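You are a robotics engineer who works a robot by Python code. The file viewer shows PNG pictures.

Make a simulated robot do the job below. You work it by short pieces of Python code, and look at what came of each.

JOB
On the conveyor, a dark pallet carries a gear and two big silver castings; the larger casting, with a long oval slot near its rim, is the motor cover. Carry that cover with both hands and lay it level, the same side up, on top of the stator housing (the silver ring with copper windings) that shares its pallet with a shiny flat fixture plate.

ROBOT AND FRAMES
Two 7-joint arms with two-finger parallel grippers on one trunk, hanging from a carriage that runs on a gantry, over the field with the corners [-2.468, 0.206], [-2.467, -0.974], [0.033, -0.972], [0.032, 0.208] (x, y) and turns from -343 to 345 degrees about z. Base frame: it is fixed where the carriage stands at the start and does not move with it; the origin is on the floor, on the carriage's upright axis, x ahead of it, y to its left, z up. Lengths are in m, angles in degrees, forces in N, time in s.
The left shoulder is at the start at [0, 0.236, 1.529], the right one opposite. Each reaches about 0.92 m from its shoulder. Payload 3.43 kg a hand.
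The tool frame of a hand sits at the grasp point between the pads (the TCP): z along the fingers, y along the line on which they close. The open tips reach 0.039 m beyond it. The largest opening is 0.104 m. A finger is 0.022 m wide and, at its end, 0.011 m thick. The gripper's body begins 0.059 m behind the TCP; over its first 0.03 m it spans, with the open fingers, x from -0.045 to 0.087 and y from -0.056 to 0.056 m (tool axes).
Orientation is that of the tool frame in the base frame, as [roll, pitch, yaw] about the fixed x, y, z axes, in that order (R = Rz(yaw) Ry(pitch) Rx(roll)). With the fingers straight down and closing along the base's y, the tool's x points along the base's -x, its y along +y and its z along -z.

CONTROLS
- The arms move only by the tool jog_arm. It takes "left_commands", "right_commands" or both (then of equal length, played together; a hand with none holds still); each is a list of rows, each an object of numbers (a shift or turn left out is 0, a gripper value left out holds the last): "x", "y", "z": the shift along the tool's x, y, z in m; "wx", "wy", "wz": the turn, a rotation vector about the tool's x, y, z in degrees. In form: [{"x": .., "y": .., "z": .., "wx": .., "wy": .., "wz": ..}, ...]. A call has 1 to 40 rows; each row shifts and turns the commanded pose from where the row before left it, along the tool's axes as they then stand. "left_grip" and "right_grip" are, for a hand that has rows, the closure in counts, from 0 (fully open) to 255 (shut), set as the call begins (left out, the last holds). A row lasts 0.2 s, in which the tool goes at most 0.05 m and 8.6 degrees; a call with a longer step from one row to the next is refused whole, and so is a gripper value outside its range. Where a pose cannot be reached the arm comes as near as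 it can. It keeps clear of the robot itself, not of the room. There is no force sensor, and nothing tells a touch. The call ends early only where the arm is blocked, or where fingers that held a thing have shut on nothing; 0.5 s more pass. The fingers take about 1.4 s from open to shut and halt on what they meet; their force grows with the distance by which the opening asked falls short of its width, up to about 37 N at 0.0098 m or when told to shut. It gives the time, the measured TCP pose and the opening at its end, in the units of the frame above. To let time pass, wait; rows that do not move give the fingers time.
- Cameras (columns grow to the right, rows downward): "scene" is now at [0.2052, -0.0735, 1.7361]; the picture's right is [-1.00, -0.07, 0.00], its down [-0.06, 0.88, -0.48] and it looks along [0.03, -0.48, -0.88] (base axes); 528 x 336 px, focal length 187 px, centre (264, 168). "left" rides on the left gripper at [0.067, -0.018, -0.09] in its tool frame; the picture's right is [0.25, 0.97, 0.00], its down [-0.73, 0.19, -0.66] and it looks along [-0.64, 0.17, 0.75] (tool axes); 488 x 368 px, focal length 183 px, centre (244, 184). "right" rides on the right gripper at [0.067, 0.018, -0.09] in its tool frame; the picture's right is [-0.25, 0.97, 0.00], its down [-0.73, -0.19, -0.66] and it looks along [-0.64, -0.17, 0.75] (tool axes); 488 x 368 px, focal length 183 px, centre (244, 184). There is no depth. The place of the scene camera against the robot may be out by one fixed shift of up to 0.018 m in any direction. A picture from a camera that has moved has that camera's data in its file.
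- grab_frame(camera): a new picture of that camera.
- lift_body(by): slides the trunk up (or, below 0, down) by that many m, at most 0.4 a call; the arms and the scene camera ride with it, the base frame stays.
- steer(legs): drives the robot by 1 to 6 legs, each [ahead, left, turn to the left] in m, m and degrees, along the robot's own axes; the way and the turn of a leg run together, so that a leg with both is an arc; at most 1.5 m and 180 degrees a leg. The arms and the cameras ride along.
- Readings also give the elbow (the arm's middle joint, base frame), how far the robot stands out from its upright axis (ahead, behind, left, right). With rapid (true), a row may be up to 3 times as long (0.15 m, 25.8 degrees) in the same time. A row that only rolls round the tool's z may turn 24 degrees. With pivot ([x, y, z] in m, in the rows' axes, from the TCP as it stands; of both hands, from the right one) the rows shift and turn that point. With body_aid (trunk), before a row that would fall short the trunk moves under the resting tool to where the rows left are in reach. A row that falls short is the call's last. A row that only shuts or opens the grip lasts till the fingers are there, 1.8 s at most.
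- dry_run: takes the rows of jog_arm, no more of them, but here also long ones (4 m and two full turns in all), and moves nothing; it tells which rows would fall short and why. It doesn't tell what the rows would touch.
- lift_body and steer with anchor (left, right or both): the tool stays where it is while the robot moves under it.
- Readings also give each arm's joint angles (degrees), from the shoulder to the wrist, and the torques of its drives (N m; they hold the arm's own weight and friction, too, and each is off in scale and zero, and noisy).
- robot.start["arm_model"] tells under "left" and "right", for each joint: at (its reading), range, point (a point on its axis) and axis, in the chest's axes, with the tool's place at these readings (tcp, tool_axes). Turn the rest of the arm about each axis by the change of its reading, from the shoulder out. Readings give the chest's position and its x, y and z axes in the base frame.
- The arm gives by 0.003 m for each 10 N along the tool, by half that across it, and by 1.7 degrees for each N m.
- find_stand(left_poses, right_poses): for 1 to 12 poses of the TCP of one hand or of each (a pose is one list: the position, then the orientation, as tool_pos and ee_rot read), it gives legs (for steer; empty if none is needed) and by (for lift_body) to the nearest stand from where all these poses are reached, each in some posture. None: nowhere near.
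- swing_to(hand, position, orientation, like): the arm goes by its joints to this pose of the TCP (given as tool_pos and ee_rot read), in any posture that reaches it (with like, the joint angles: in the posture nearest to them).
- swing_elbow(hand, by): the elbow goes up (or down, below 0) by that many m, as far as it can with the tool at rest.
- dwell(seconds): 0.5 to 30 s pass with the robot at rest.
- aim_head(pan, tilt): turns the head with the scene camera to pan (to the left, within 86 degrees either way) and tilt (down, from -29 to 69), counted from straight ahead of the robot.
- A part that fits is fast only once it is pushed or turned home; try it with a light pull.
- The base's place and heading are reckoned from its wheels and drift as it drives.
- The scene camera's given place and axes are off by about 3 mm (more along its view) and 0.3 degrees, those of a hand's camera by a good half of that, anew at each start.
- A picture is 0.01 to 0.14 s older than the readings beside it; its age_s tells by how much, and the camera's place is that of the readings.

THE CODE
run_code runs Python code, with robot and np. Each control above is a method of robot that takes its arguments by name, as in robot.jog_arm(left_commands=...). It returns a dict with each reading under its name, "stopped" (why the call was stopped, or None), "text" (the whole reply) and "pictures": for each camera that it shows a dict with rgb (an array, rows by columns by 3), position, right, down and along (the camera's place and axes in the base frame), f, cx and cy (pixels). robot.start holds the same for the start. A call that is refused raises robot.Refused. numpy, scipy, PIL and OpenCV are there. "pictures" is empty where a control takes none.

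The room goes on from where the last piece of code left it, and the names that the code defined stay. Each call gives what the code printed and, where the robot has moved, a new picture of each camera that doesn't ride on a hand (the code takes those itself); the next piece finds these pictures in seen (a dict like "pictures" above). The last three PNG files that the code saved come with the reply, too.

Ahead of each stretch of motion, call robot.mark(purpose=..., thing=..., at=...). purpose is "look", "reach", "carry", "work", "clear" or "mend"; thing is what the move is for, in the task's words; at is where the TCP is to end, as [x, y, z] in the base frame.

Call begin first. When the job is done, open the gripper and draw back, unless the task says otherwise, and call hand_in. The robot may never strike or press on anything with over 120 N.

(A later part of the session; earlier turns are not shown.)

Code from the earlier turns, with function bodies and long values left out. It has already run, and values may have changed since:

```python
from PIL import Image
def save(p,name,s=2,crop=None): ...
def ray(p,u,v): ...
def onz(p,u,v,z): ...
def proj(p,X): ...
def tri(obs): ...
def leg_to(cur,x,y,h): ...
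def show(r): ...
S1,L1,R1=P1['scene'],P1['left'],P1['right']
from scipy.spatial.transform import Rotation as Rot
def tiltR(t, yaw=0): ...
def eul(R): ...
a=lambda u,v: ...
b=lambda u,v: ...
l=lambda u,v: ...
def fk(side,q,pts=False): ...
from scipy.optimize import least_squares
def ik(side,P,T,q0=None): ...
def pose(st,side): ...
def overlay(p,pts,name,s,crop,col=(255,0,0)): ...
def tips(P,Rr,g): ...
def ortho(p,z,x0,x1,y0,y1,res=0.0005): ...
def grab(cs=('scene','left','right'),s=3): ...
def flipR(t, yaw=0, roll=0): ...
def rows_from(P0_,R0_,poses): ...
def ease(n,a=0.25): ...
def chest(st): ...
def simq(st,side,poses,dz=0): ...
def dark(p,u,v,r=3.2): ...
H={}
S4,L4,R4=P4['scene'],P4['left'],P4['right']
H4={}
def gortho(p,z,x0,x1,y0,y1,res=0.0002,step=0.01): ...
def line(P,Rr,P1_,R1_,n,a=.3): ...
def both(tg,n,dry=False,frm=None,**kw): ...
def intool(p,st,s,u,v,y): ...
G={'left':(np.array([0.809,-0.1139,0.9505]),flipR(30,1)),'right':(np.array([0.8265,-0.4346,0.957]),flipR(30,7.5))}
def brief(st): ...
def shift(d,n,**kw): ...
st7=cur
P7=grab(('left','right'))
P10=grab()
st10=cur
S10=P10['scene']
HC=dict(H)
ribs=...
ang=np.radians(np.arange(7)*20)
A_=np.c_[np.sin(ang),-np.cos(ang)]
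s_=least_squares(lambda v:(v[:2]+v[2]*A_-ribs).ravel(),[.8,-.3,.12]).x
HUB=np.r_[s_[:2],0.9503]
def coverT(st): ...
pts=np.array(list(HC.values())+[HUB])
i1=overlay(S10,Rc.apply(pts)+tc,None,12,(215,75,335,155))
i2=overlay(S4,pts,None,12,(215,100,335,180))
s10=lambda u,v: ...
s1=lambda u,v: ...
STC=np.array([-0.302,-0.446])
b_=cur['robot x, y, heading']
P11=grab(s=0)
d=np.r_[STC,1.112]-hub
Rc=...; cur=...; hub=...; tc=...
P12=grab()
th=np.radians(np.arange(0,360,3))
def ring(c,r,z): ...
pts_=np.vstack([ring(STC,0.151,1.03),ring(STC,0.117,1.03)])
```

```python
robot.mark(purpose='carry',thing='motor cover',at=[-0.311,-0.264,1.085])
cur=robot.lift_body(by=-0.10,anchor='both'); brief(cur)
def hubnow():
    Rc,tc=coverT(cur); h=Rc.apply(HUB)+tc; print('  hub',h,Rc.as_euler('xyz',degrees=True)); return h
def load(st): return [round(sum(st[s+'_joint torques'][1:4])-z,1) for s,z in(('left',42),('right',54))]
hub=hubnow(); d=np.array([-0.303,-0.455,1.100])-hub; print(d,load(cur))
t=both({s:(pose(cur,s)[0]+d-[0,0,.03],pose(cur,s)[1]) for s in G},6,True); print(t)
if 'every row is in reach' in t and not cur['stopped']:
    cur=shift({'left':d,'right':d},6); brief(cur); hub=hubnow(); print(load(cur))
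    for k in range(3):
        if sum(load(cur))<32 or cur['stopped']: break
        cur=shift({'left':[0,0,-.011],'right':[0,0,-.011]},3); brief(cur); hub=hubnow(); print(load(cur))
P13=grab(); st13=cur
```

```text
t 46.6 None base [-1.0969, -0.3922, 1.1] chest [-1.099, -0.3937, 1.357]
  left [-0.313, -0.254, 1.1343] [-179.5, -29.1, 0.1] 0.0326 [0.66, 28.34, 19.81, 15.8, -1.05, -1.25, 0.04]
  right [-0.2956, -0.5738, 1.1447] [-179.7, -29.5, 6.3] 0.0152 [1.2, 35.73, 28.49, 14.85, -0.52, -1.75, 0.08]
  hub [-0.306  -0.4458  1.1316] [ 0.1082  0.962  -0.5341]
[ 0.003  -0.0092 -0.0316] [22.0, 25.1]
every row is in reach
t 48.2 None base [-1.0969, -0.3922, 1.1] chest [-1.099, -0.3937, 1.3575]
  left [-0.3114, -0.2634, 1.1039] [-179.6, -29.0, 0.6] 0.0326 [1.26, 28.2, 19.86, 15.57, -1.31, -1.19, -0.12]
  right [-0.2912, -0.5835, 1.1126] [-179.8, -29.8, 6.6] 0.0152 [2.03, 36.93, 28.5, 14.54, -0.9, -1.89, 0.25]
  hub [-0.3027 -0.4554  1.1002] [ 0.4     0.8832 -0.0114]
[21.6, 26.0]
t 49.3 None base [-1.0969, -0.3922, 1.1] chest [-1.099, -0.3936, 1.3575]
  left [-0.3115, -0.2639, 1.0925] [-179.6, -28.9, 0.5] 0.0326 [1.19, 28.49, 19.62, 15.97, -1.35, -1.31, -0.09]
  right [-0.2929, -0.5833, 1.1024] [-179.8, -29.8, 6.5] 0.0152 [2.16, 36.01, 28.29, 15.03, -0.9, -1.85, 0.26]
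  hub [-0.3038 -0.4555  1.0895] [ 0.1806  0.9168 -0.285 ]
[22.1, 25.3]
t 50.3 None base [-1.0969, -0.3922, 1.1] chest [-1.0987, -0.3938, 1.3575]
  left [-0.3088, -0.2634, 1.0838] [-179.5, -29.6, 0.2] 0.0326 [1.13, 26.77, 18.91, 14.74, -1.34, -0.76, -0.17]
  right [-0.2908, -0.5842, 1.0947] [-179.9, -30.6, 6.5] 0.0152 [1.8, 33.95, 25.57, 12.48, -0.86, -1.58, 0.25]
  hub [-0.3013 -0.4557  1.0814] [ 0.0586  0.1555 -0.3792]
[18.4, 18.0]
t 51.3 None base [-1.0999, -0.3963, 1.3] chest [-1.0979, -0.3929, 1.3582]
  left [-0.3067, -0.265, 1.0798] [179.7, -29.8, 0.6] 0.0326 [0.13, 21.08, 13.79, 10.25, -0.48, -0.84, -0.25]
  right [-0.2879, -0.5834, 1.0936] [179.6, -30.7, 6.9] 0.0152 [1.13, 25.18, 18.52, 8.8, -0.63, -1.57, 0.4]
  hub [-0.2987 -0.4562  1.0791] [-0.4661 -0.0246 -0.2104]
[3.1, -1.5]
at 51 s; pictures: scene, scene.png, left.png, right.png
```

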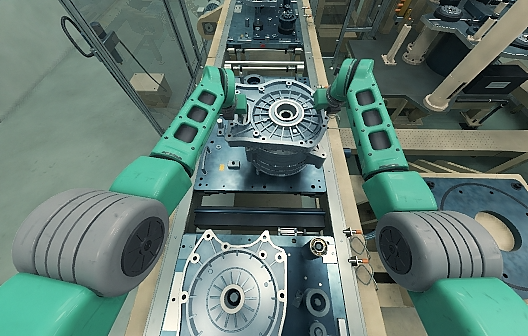

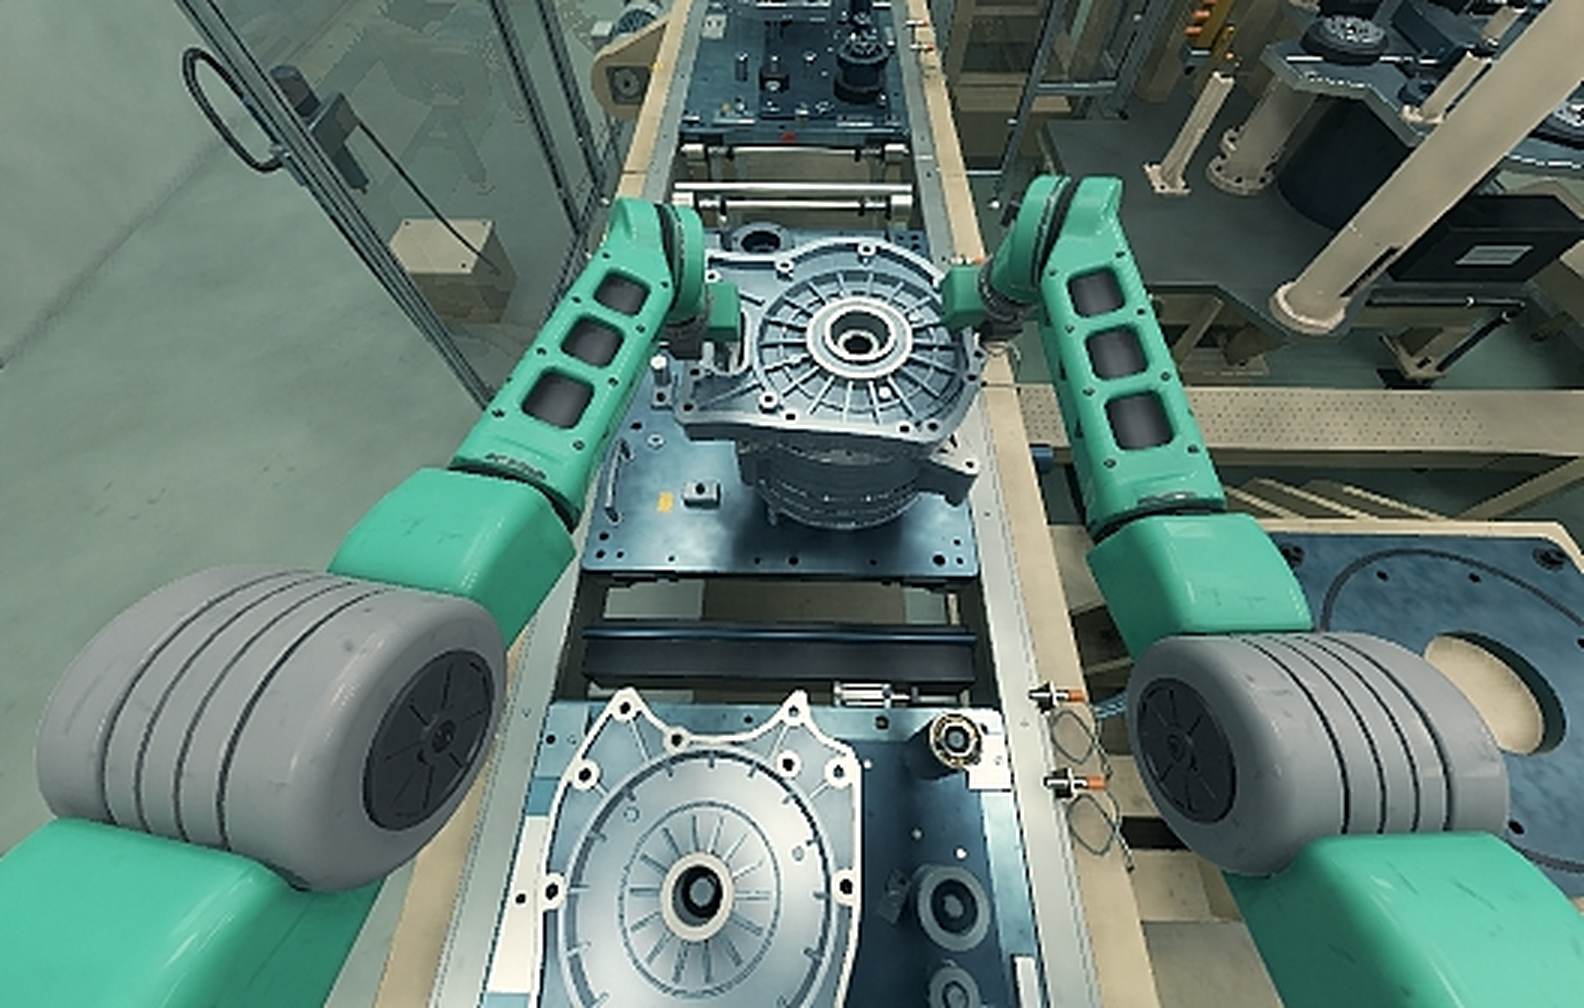

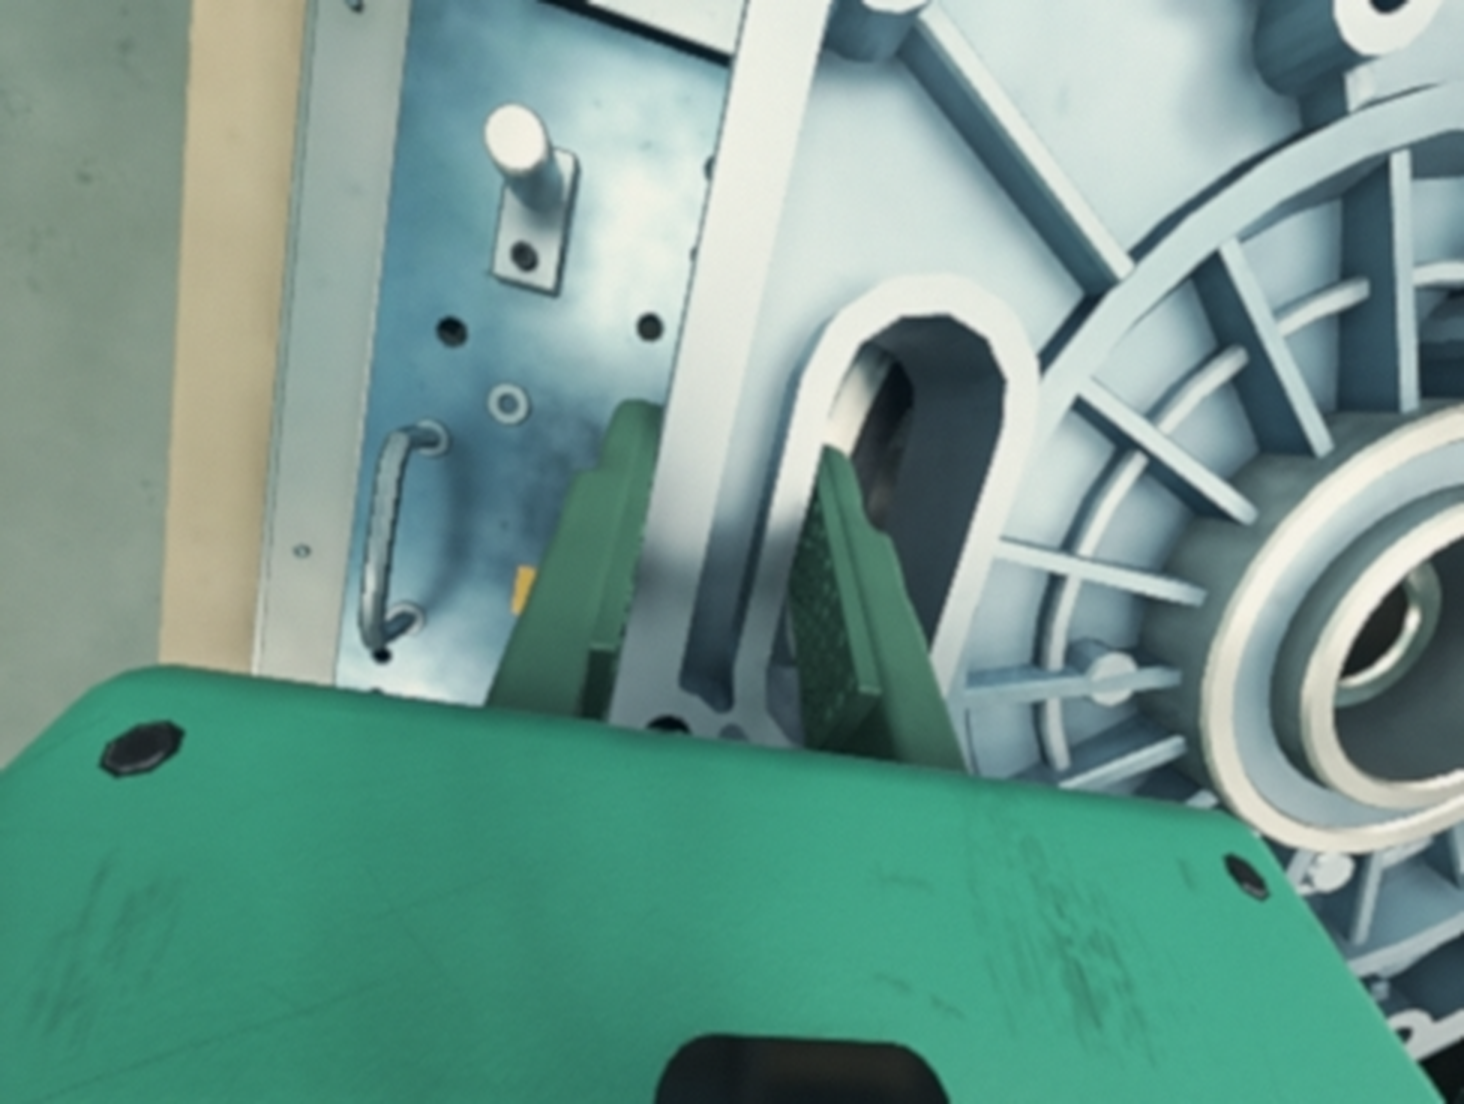

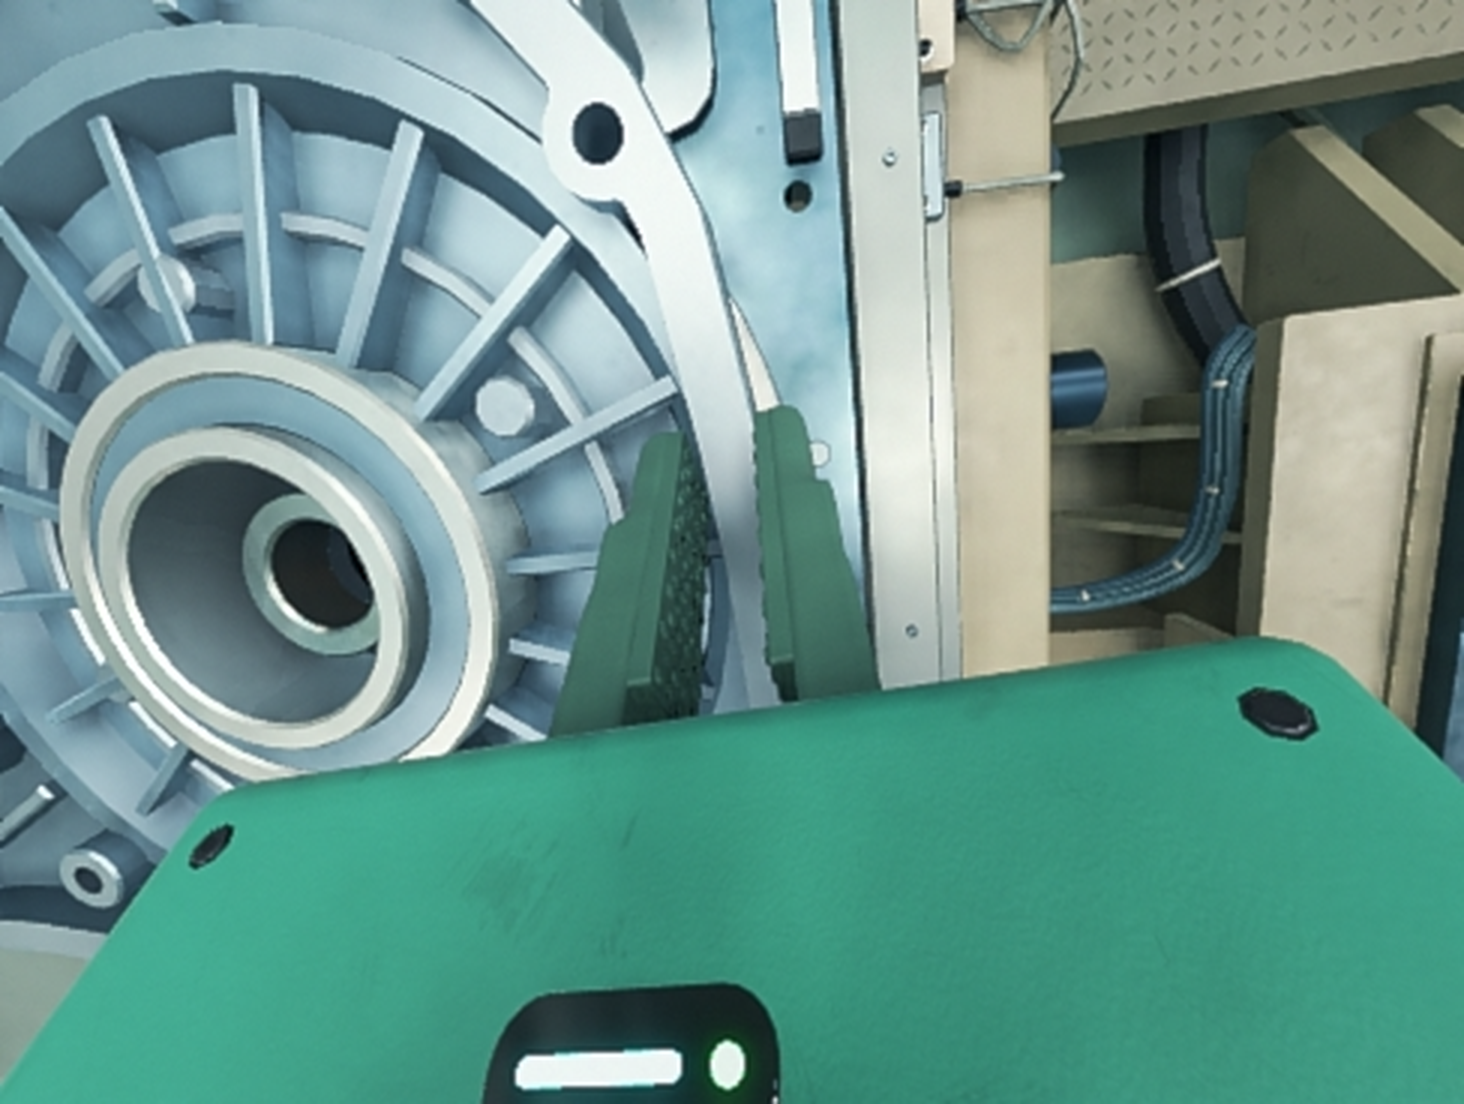

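```python
def fitcover(obs,R0,t0):
    def res(v):
        Rr=Rot.from_rotvec(v[:3])*R0
        return np.concatenate([(proj(p,Rr.apply(HC[k]-HUB)+v[3:])[0]-[u,w]) for k,p,u,w in obs])
    s=least_squares(res,np.r_[0,0,0,t0]); return (Rot.from_rotvec(s.x[:3])*R0).as_euler('xyz',degrees=True),s.x[3:],np.abs(s.fun).max()
# relative pivot in the right and left cameras, from tracked rib ends and holes
for s,feat in (('right',[((607,140),(598,132),.9503),((65,885),(88,877),.9503),((270,96),(245,86),.939),((130,126),(98,118),.939),((430,133),(411,123),.939),((570,235),(562,231),.939),((674,386),(672,384),.939),((513,566),(513,566),.939)]),):
    X=np.array([onz(P7[s],a_[0]/3,a_[1]/3,z) for a_,b_,z in feat]); uv=np.array([b_ for a_,b_,z in feat])/3
    f=least_squares(lambda v:(proj(P13[s],Rot.from_rotvec(v[:3]).apply(X-HUB)+v[3:])-uv).ravel(),np.r_[0,0,0,hub])
    print(s,np.degrees(f.x[:3]),f.x[3:],np.abs(f.fun).max())
save(P13['scene'],'a.png',11,(215,70,345,185))
```

```text
right [-0.4151 -2.982  -0.5247] [-0.2986 -0.4559  1.0798] 0.5617011469220188
at 51 s; pictures: a.png
```

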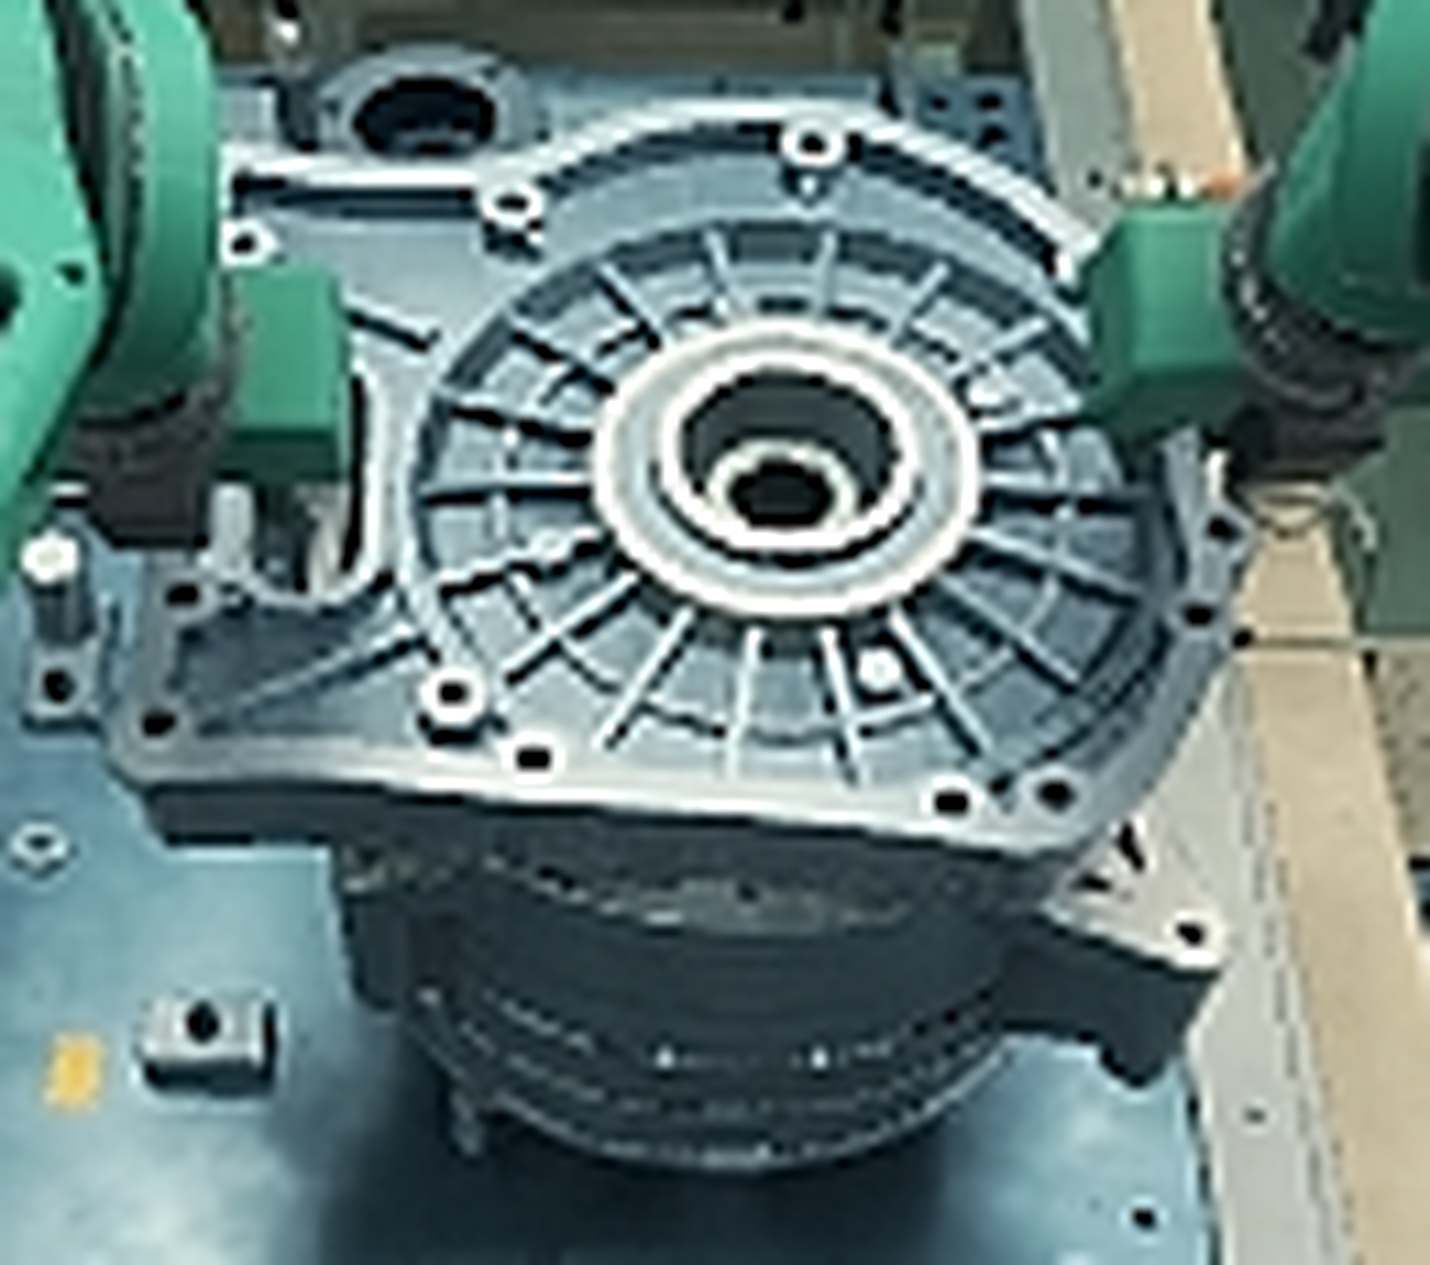

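```python
robot.mark(purpose='clear',thing='motor cover',at=[-0.337,-0.265,1.24])
cur=robot.jog_arm(left_commands=[{}],right_commands=[{}],left_grip=128,right_grip=182); brief(cur)
if cur['left_finger_gap']>0.045 and cur['right_finger_gap']>0.024:
    cur=shift({'left':[-0.004,0,0.05],'right':[-0.004,0,0.05]},5); brief(cur); print(load(cur))
    tg={s:(pose(cur,s)[0]+[-0.03,0,0.12],pose(cur,s)[1]) for s in G}
    t=both(tg,6,True); print(t)
    if not cur['stopped'] and sum(load(cur))<12:
        cur=both(tg,6,left_grip=0,right_grip=0); brief(cur)
P14=grab()
```

```text
t 52.9 None base [-1.0998, -0.3964, 1.3] chest [-1.0969, -0.3939, 1.3579]
  left [-0.3069, -0.264, 1.0722] [-179.7, -29.2, 0.0] 0.0521 [-0.49, 20.31, 12.89, 9.91, -0.18, -0.35, 0.01]
  right [-0.284, -0.5872, 1.0961] [179.8, -31.2, 6.7] 0.0288 [-3.89, 20.73, 14.21, 5.73, 0.5, 0.1, 0.23]
t 55.0 None base [-1.0998, -0.3964, 1.3] chest [-1.0971, -0.3934, 1.3579]
  left [-0.3115, -0.2626, 1.1238] [-179.7, -29.2, 0.0] 0.0521 [-1.14, 19.61, 13.18, 9.68, -0.28, -0.28, -0.04]
  right [-0.2919, -0.5833, 1.1322] [-179.8, -30.2, 6.6] 0.0297 [-1.15, 26.12, 18.9, 9.03, -0.14, -0.34, 0.28]
[0.5, 0.0]
left hand would fall short: row 3, 4, 5 (row 3: joint 3, 4 at its end (1 is at the shoulder); short by 0.029 m and 0.0 degrees; another posture of the arm reaches the last pose; with body_aid the robot looks for a place from which the rows are in reach)
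t 56.4 None base [-1.0998, -0.3964, 1.3] chest [-1.0971, -0.3934, 1.3579]
  left [-0.3179, -0.2645, 1.1542] [-179.8, -29.0, 0.0] 0.1039 [-0.48, 19.04, 13.11, 9.91, -0.2, -0.2, -0.1]
  right [-0.3067, -0.5826, 1.194] [-179.7, -30.0, 6.5] 0.104 [-1.24, 25.87, 18.39, 8.1, -0.1, -0.31, 0.27]
at 56 s; pictures: scene, scene.png, left.png, right.png
```

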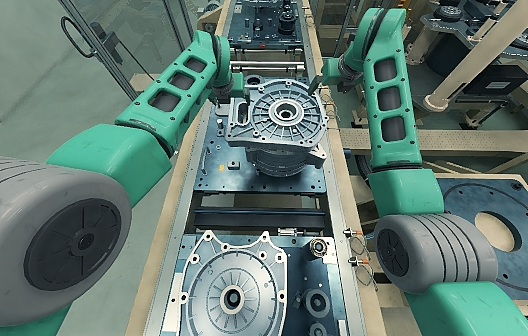

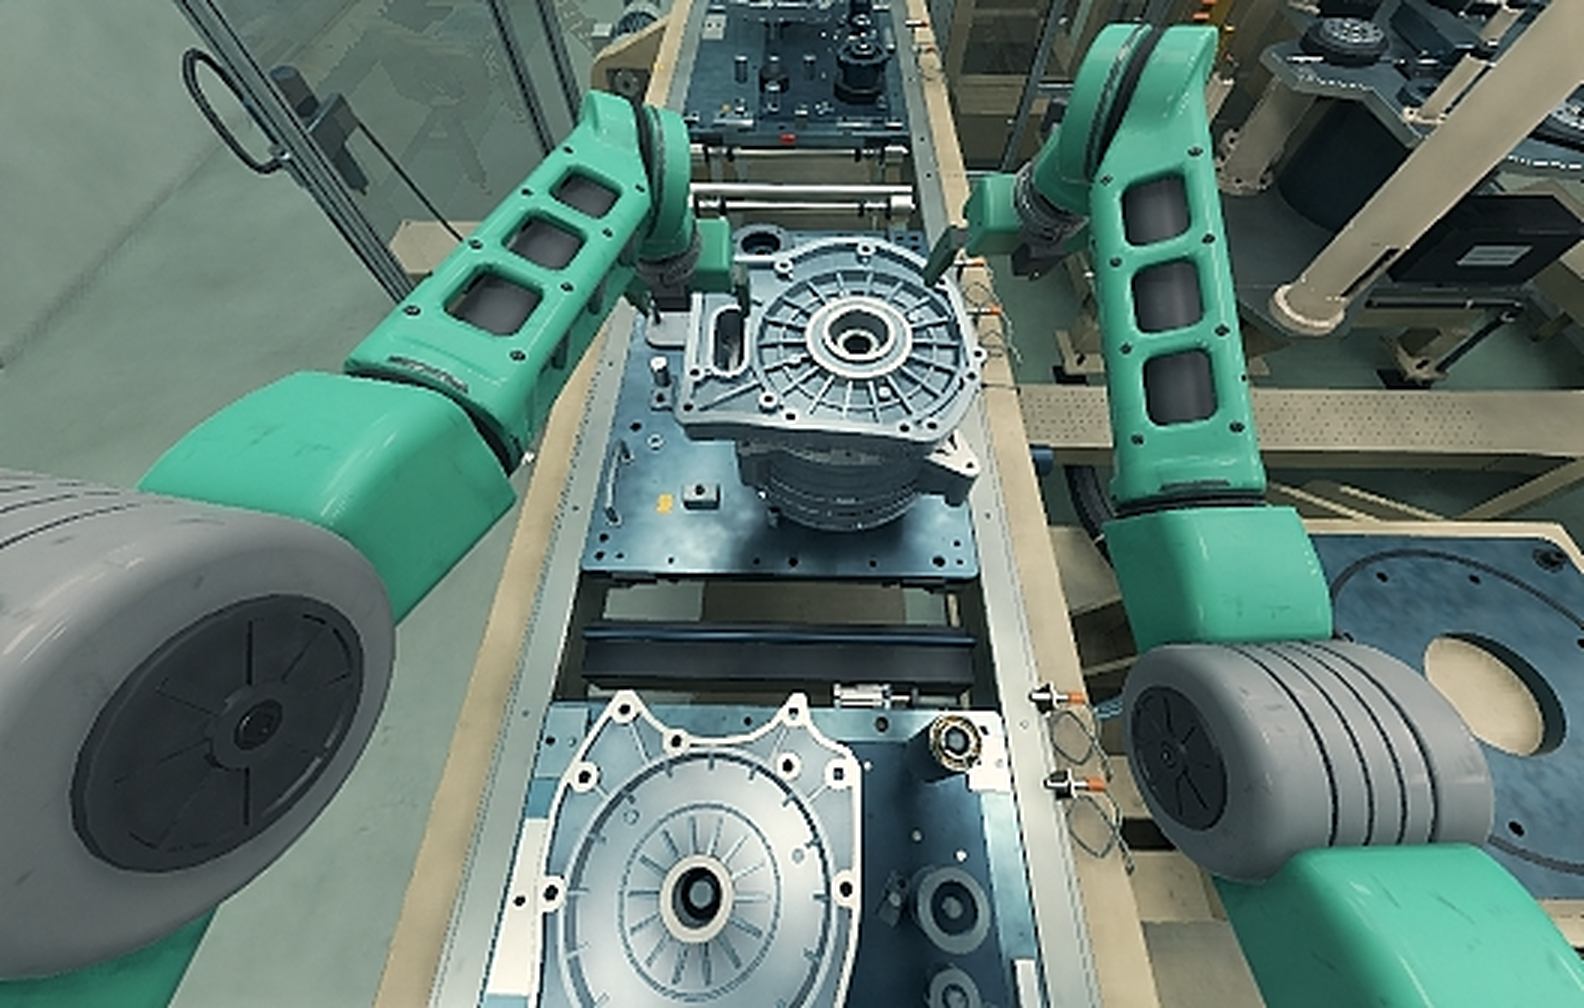

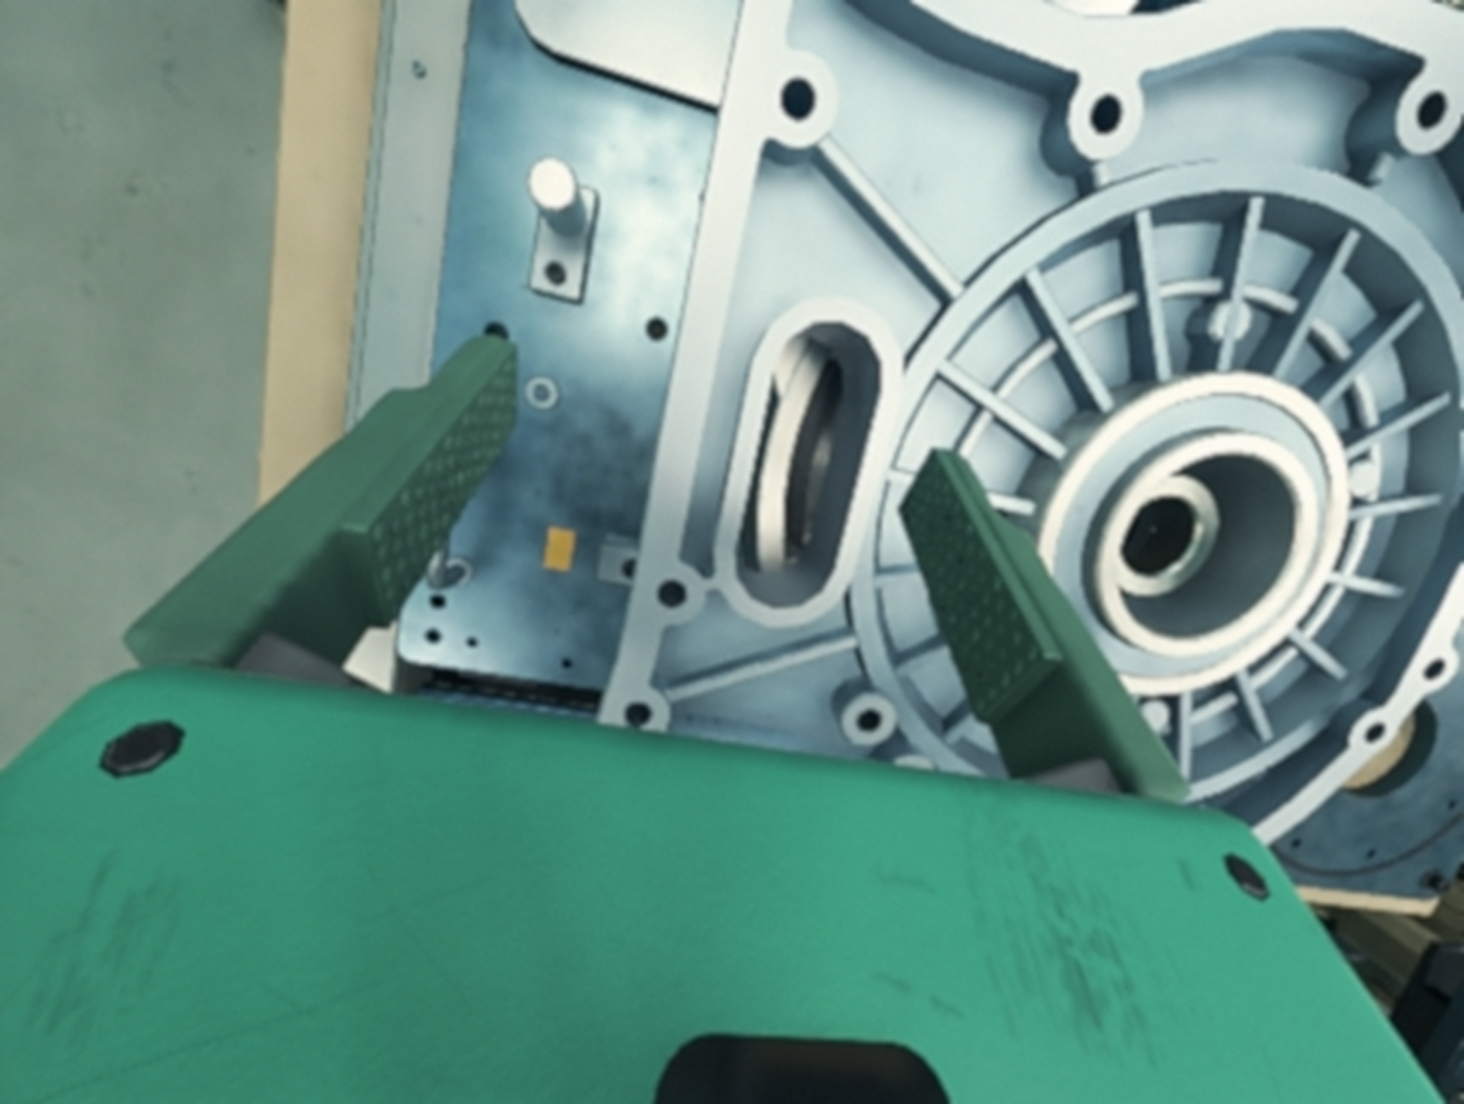

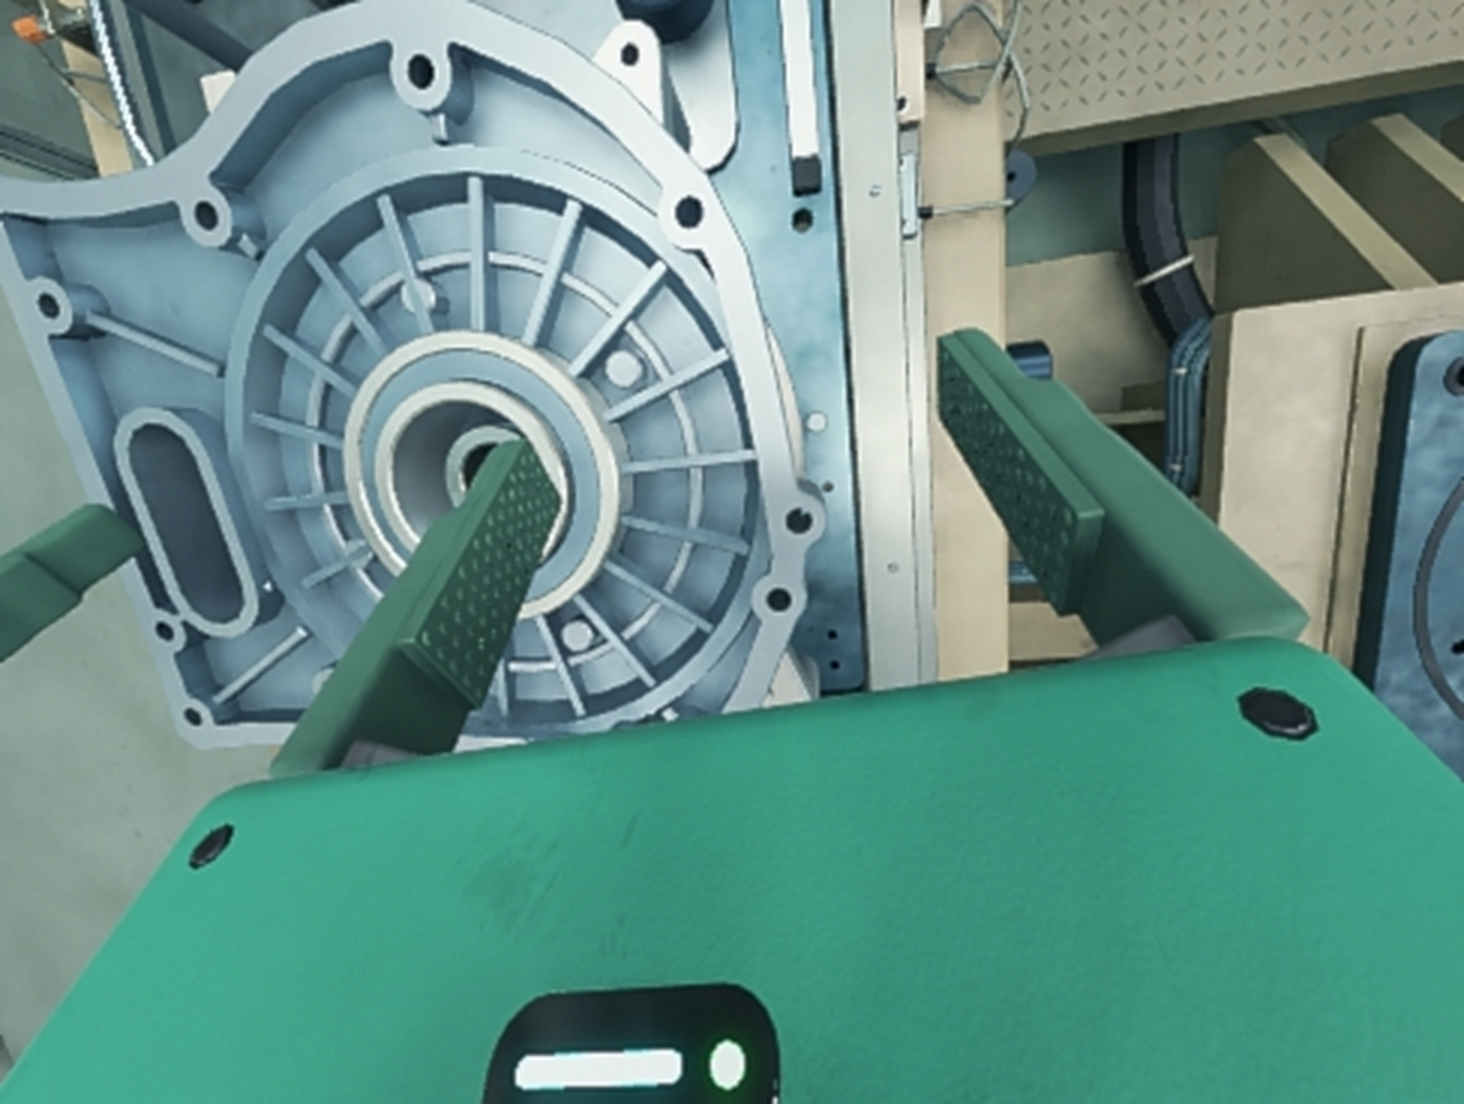

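```python
robot.mark(purpose='clear',thing='motor cover',at=[-0.318,-0.265,1.304])
cur=robot.lift_body(by=0.15); brief(cur)
P15=grab(s=2)
R0=Rot.from_euler('xyz',[-0.4,-3,-0.5],degrees=True); t0=np.array([-0.2986,-0.4559,1.0798])
for PP in (P14,P15):
    obs=[]
    for s,ks in (('left',['h1','h2','h3','h7','h9']),('right',['h1','h2','h3','h4','h5','h6'])):
        for k in ks:
            u,v=proj(PP[s],R0.apply(HC[k]-HUB)+t0)[0]; obs.append((k,)+dark(PP[s],u,v,6 if PP is P14 else 4))
    print(fitcover(obs,R0,t0))
```

```text
t 58.8 None base [-1.0998, -0.3964, 1.3] chest [-1.0973, -0.3931, 1.5062]
  left [-0.3168, -0.2656, 1.305] [-179.7, -29.1, 0.1] 0.1039 [-0.63, 19.69, 12.58, 9.23, -0.22, -0.23, -0.06]
  right [-0.3055, -0.5822, 1.3436] [-179.8, -30.0, 6.5] 0.104 [-1.17, 25.25, 18.91, 8.67, -0.11, -0.24, 0.21]
(array([-0.8374, -2.6356,  0.3465]), array([-0.2976, -0.4552,  1.08  ]), np.float64(2.0086923962388425))
(array([-0.8906, -2.3641,  0.4661]), array([-0.297 , -0.4553,  1.0819]), np.float64(1.5584916714681043))
at 59 s; pictures: scene, scene.png, left.png, right.png
```

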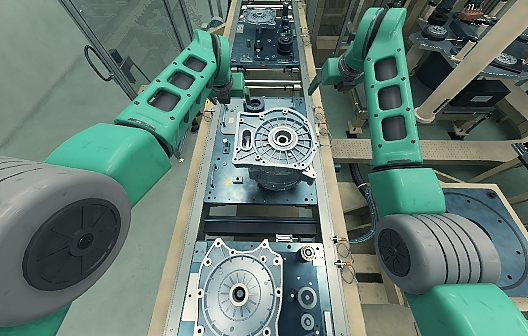

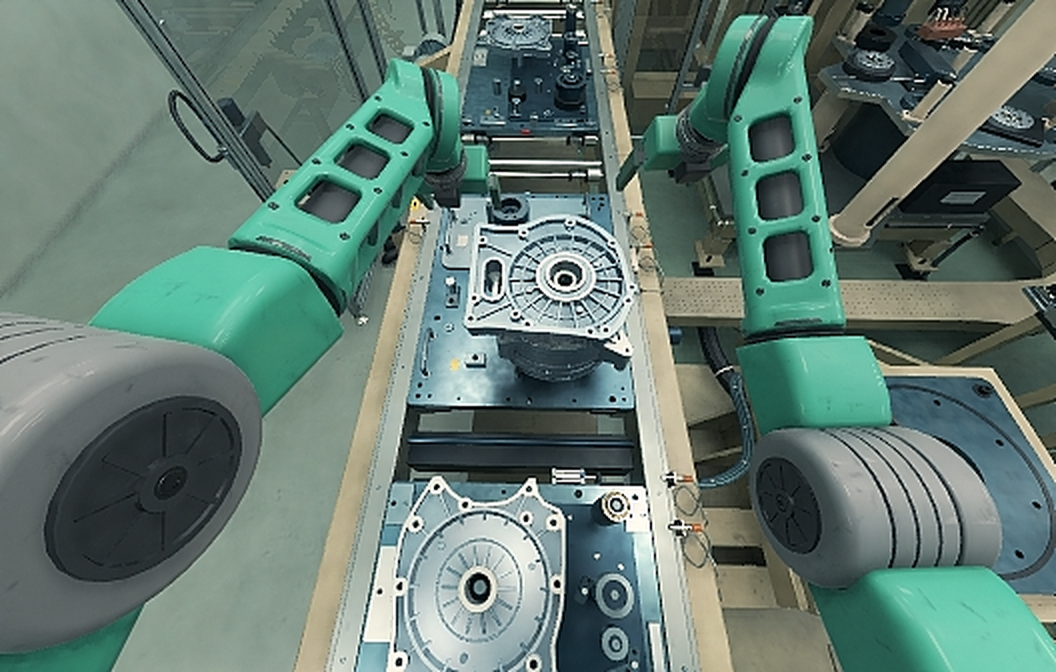

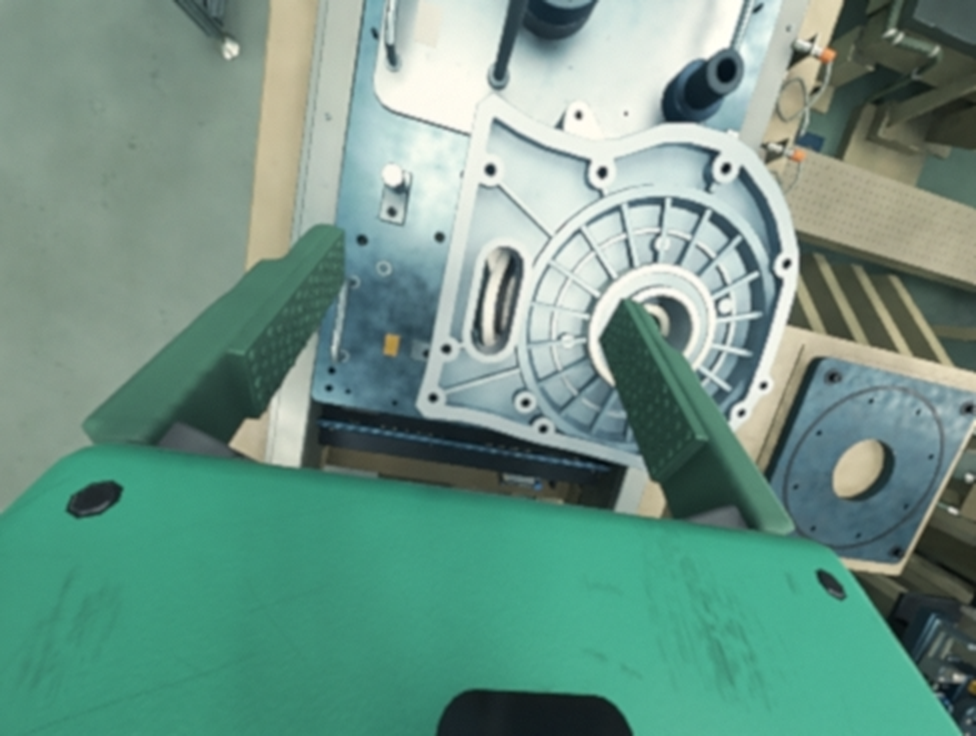

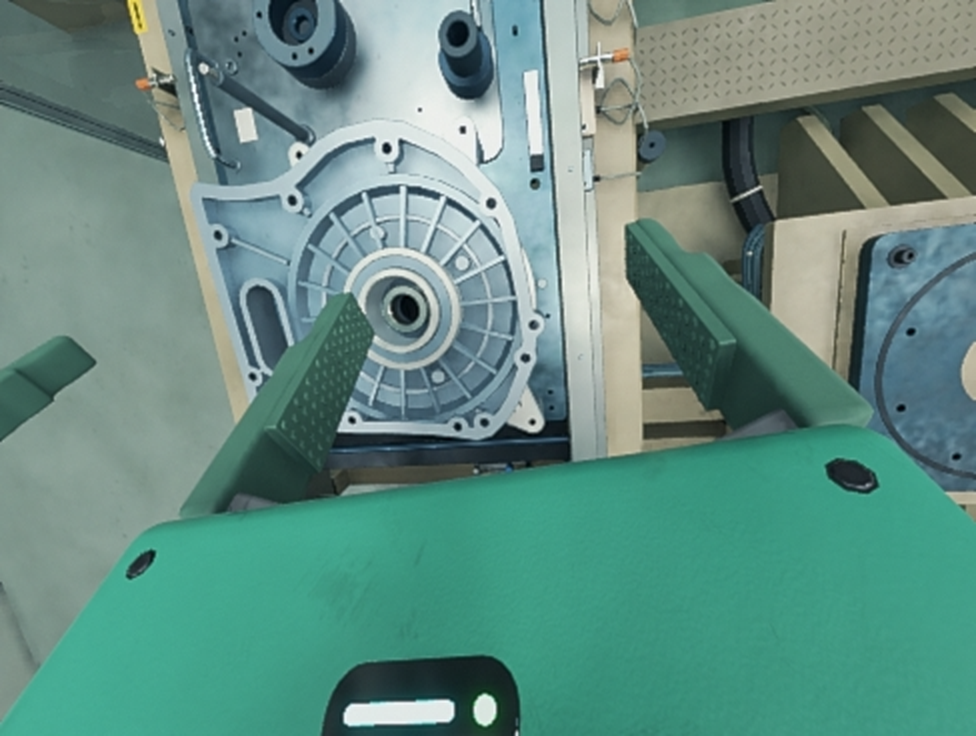

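Request:
hand_in()

```text
Handed in.
```

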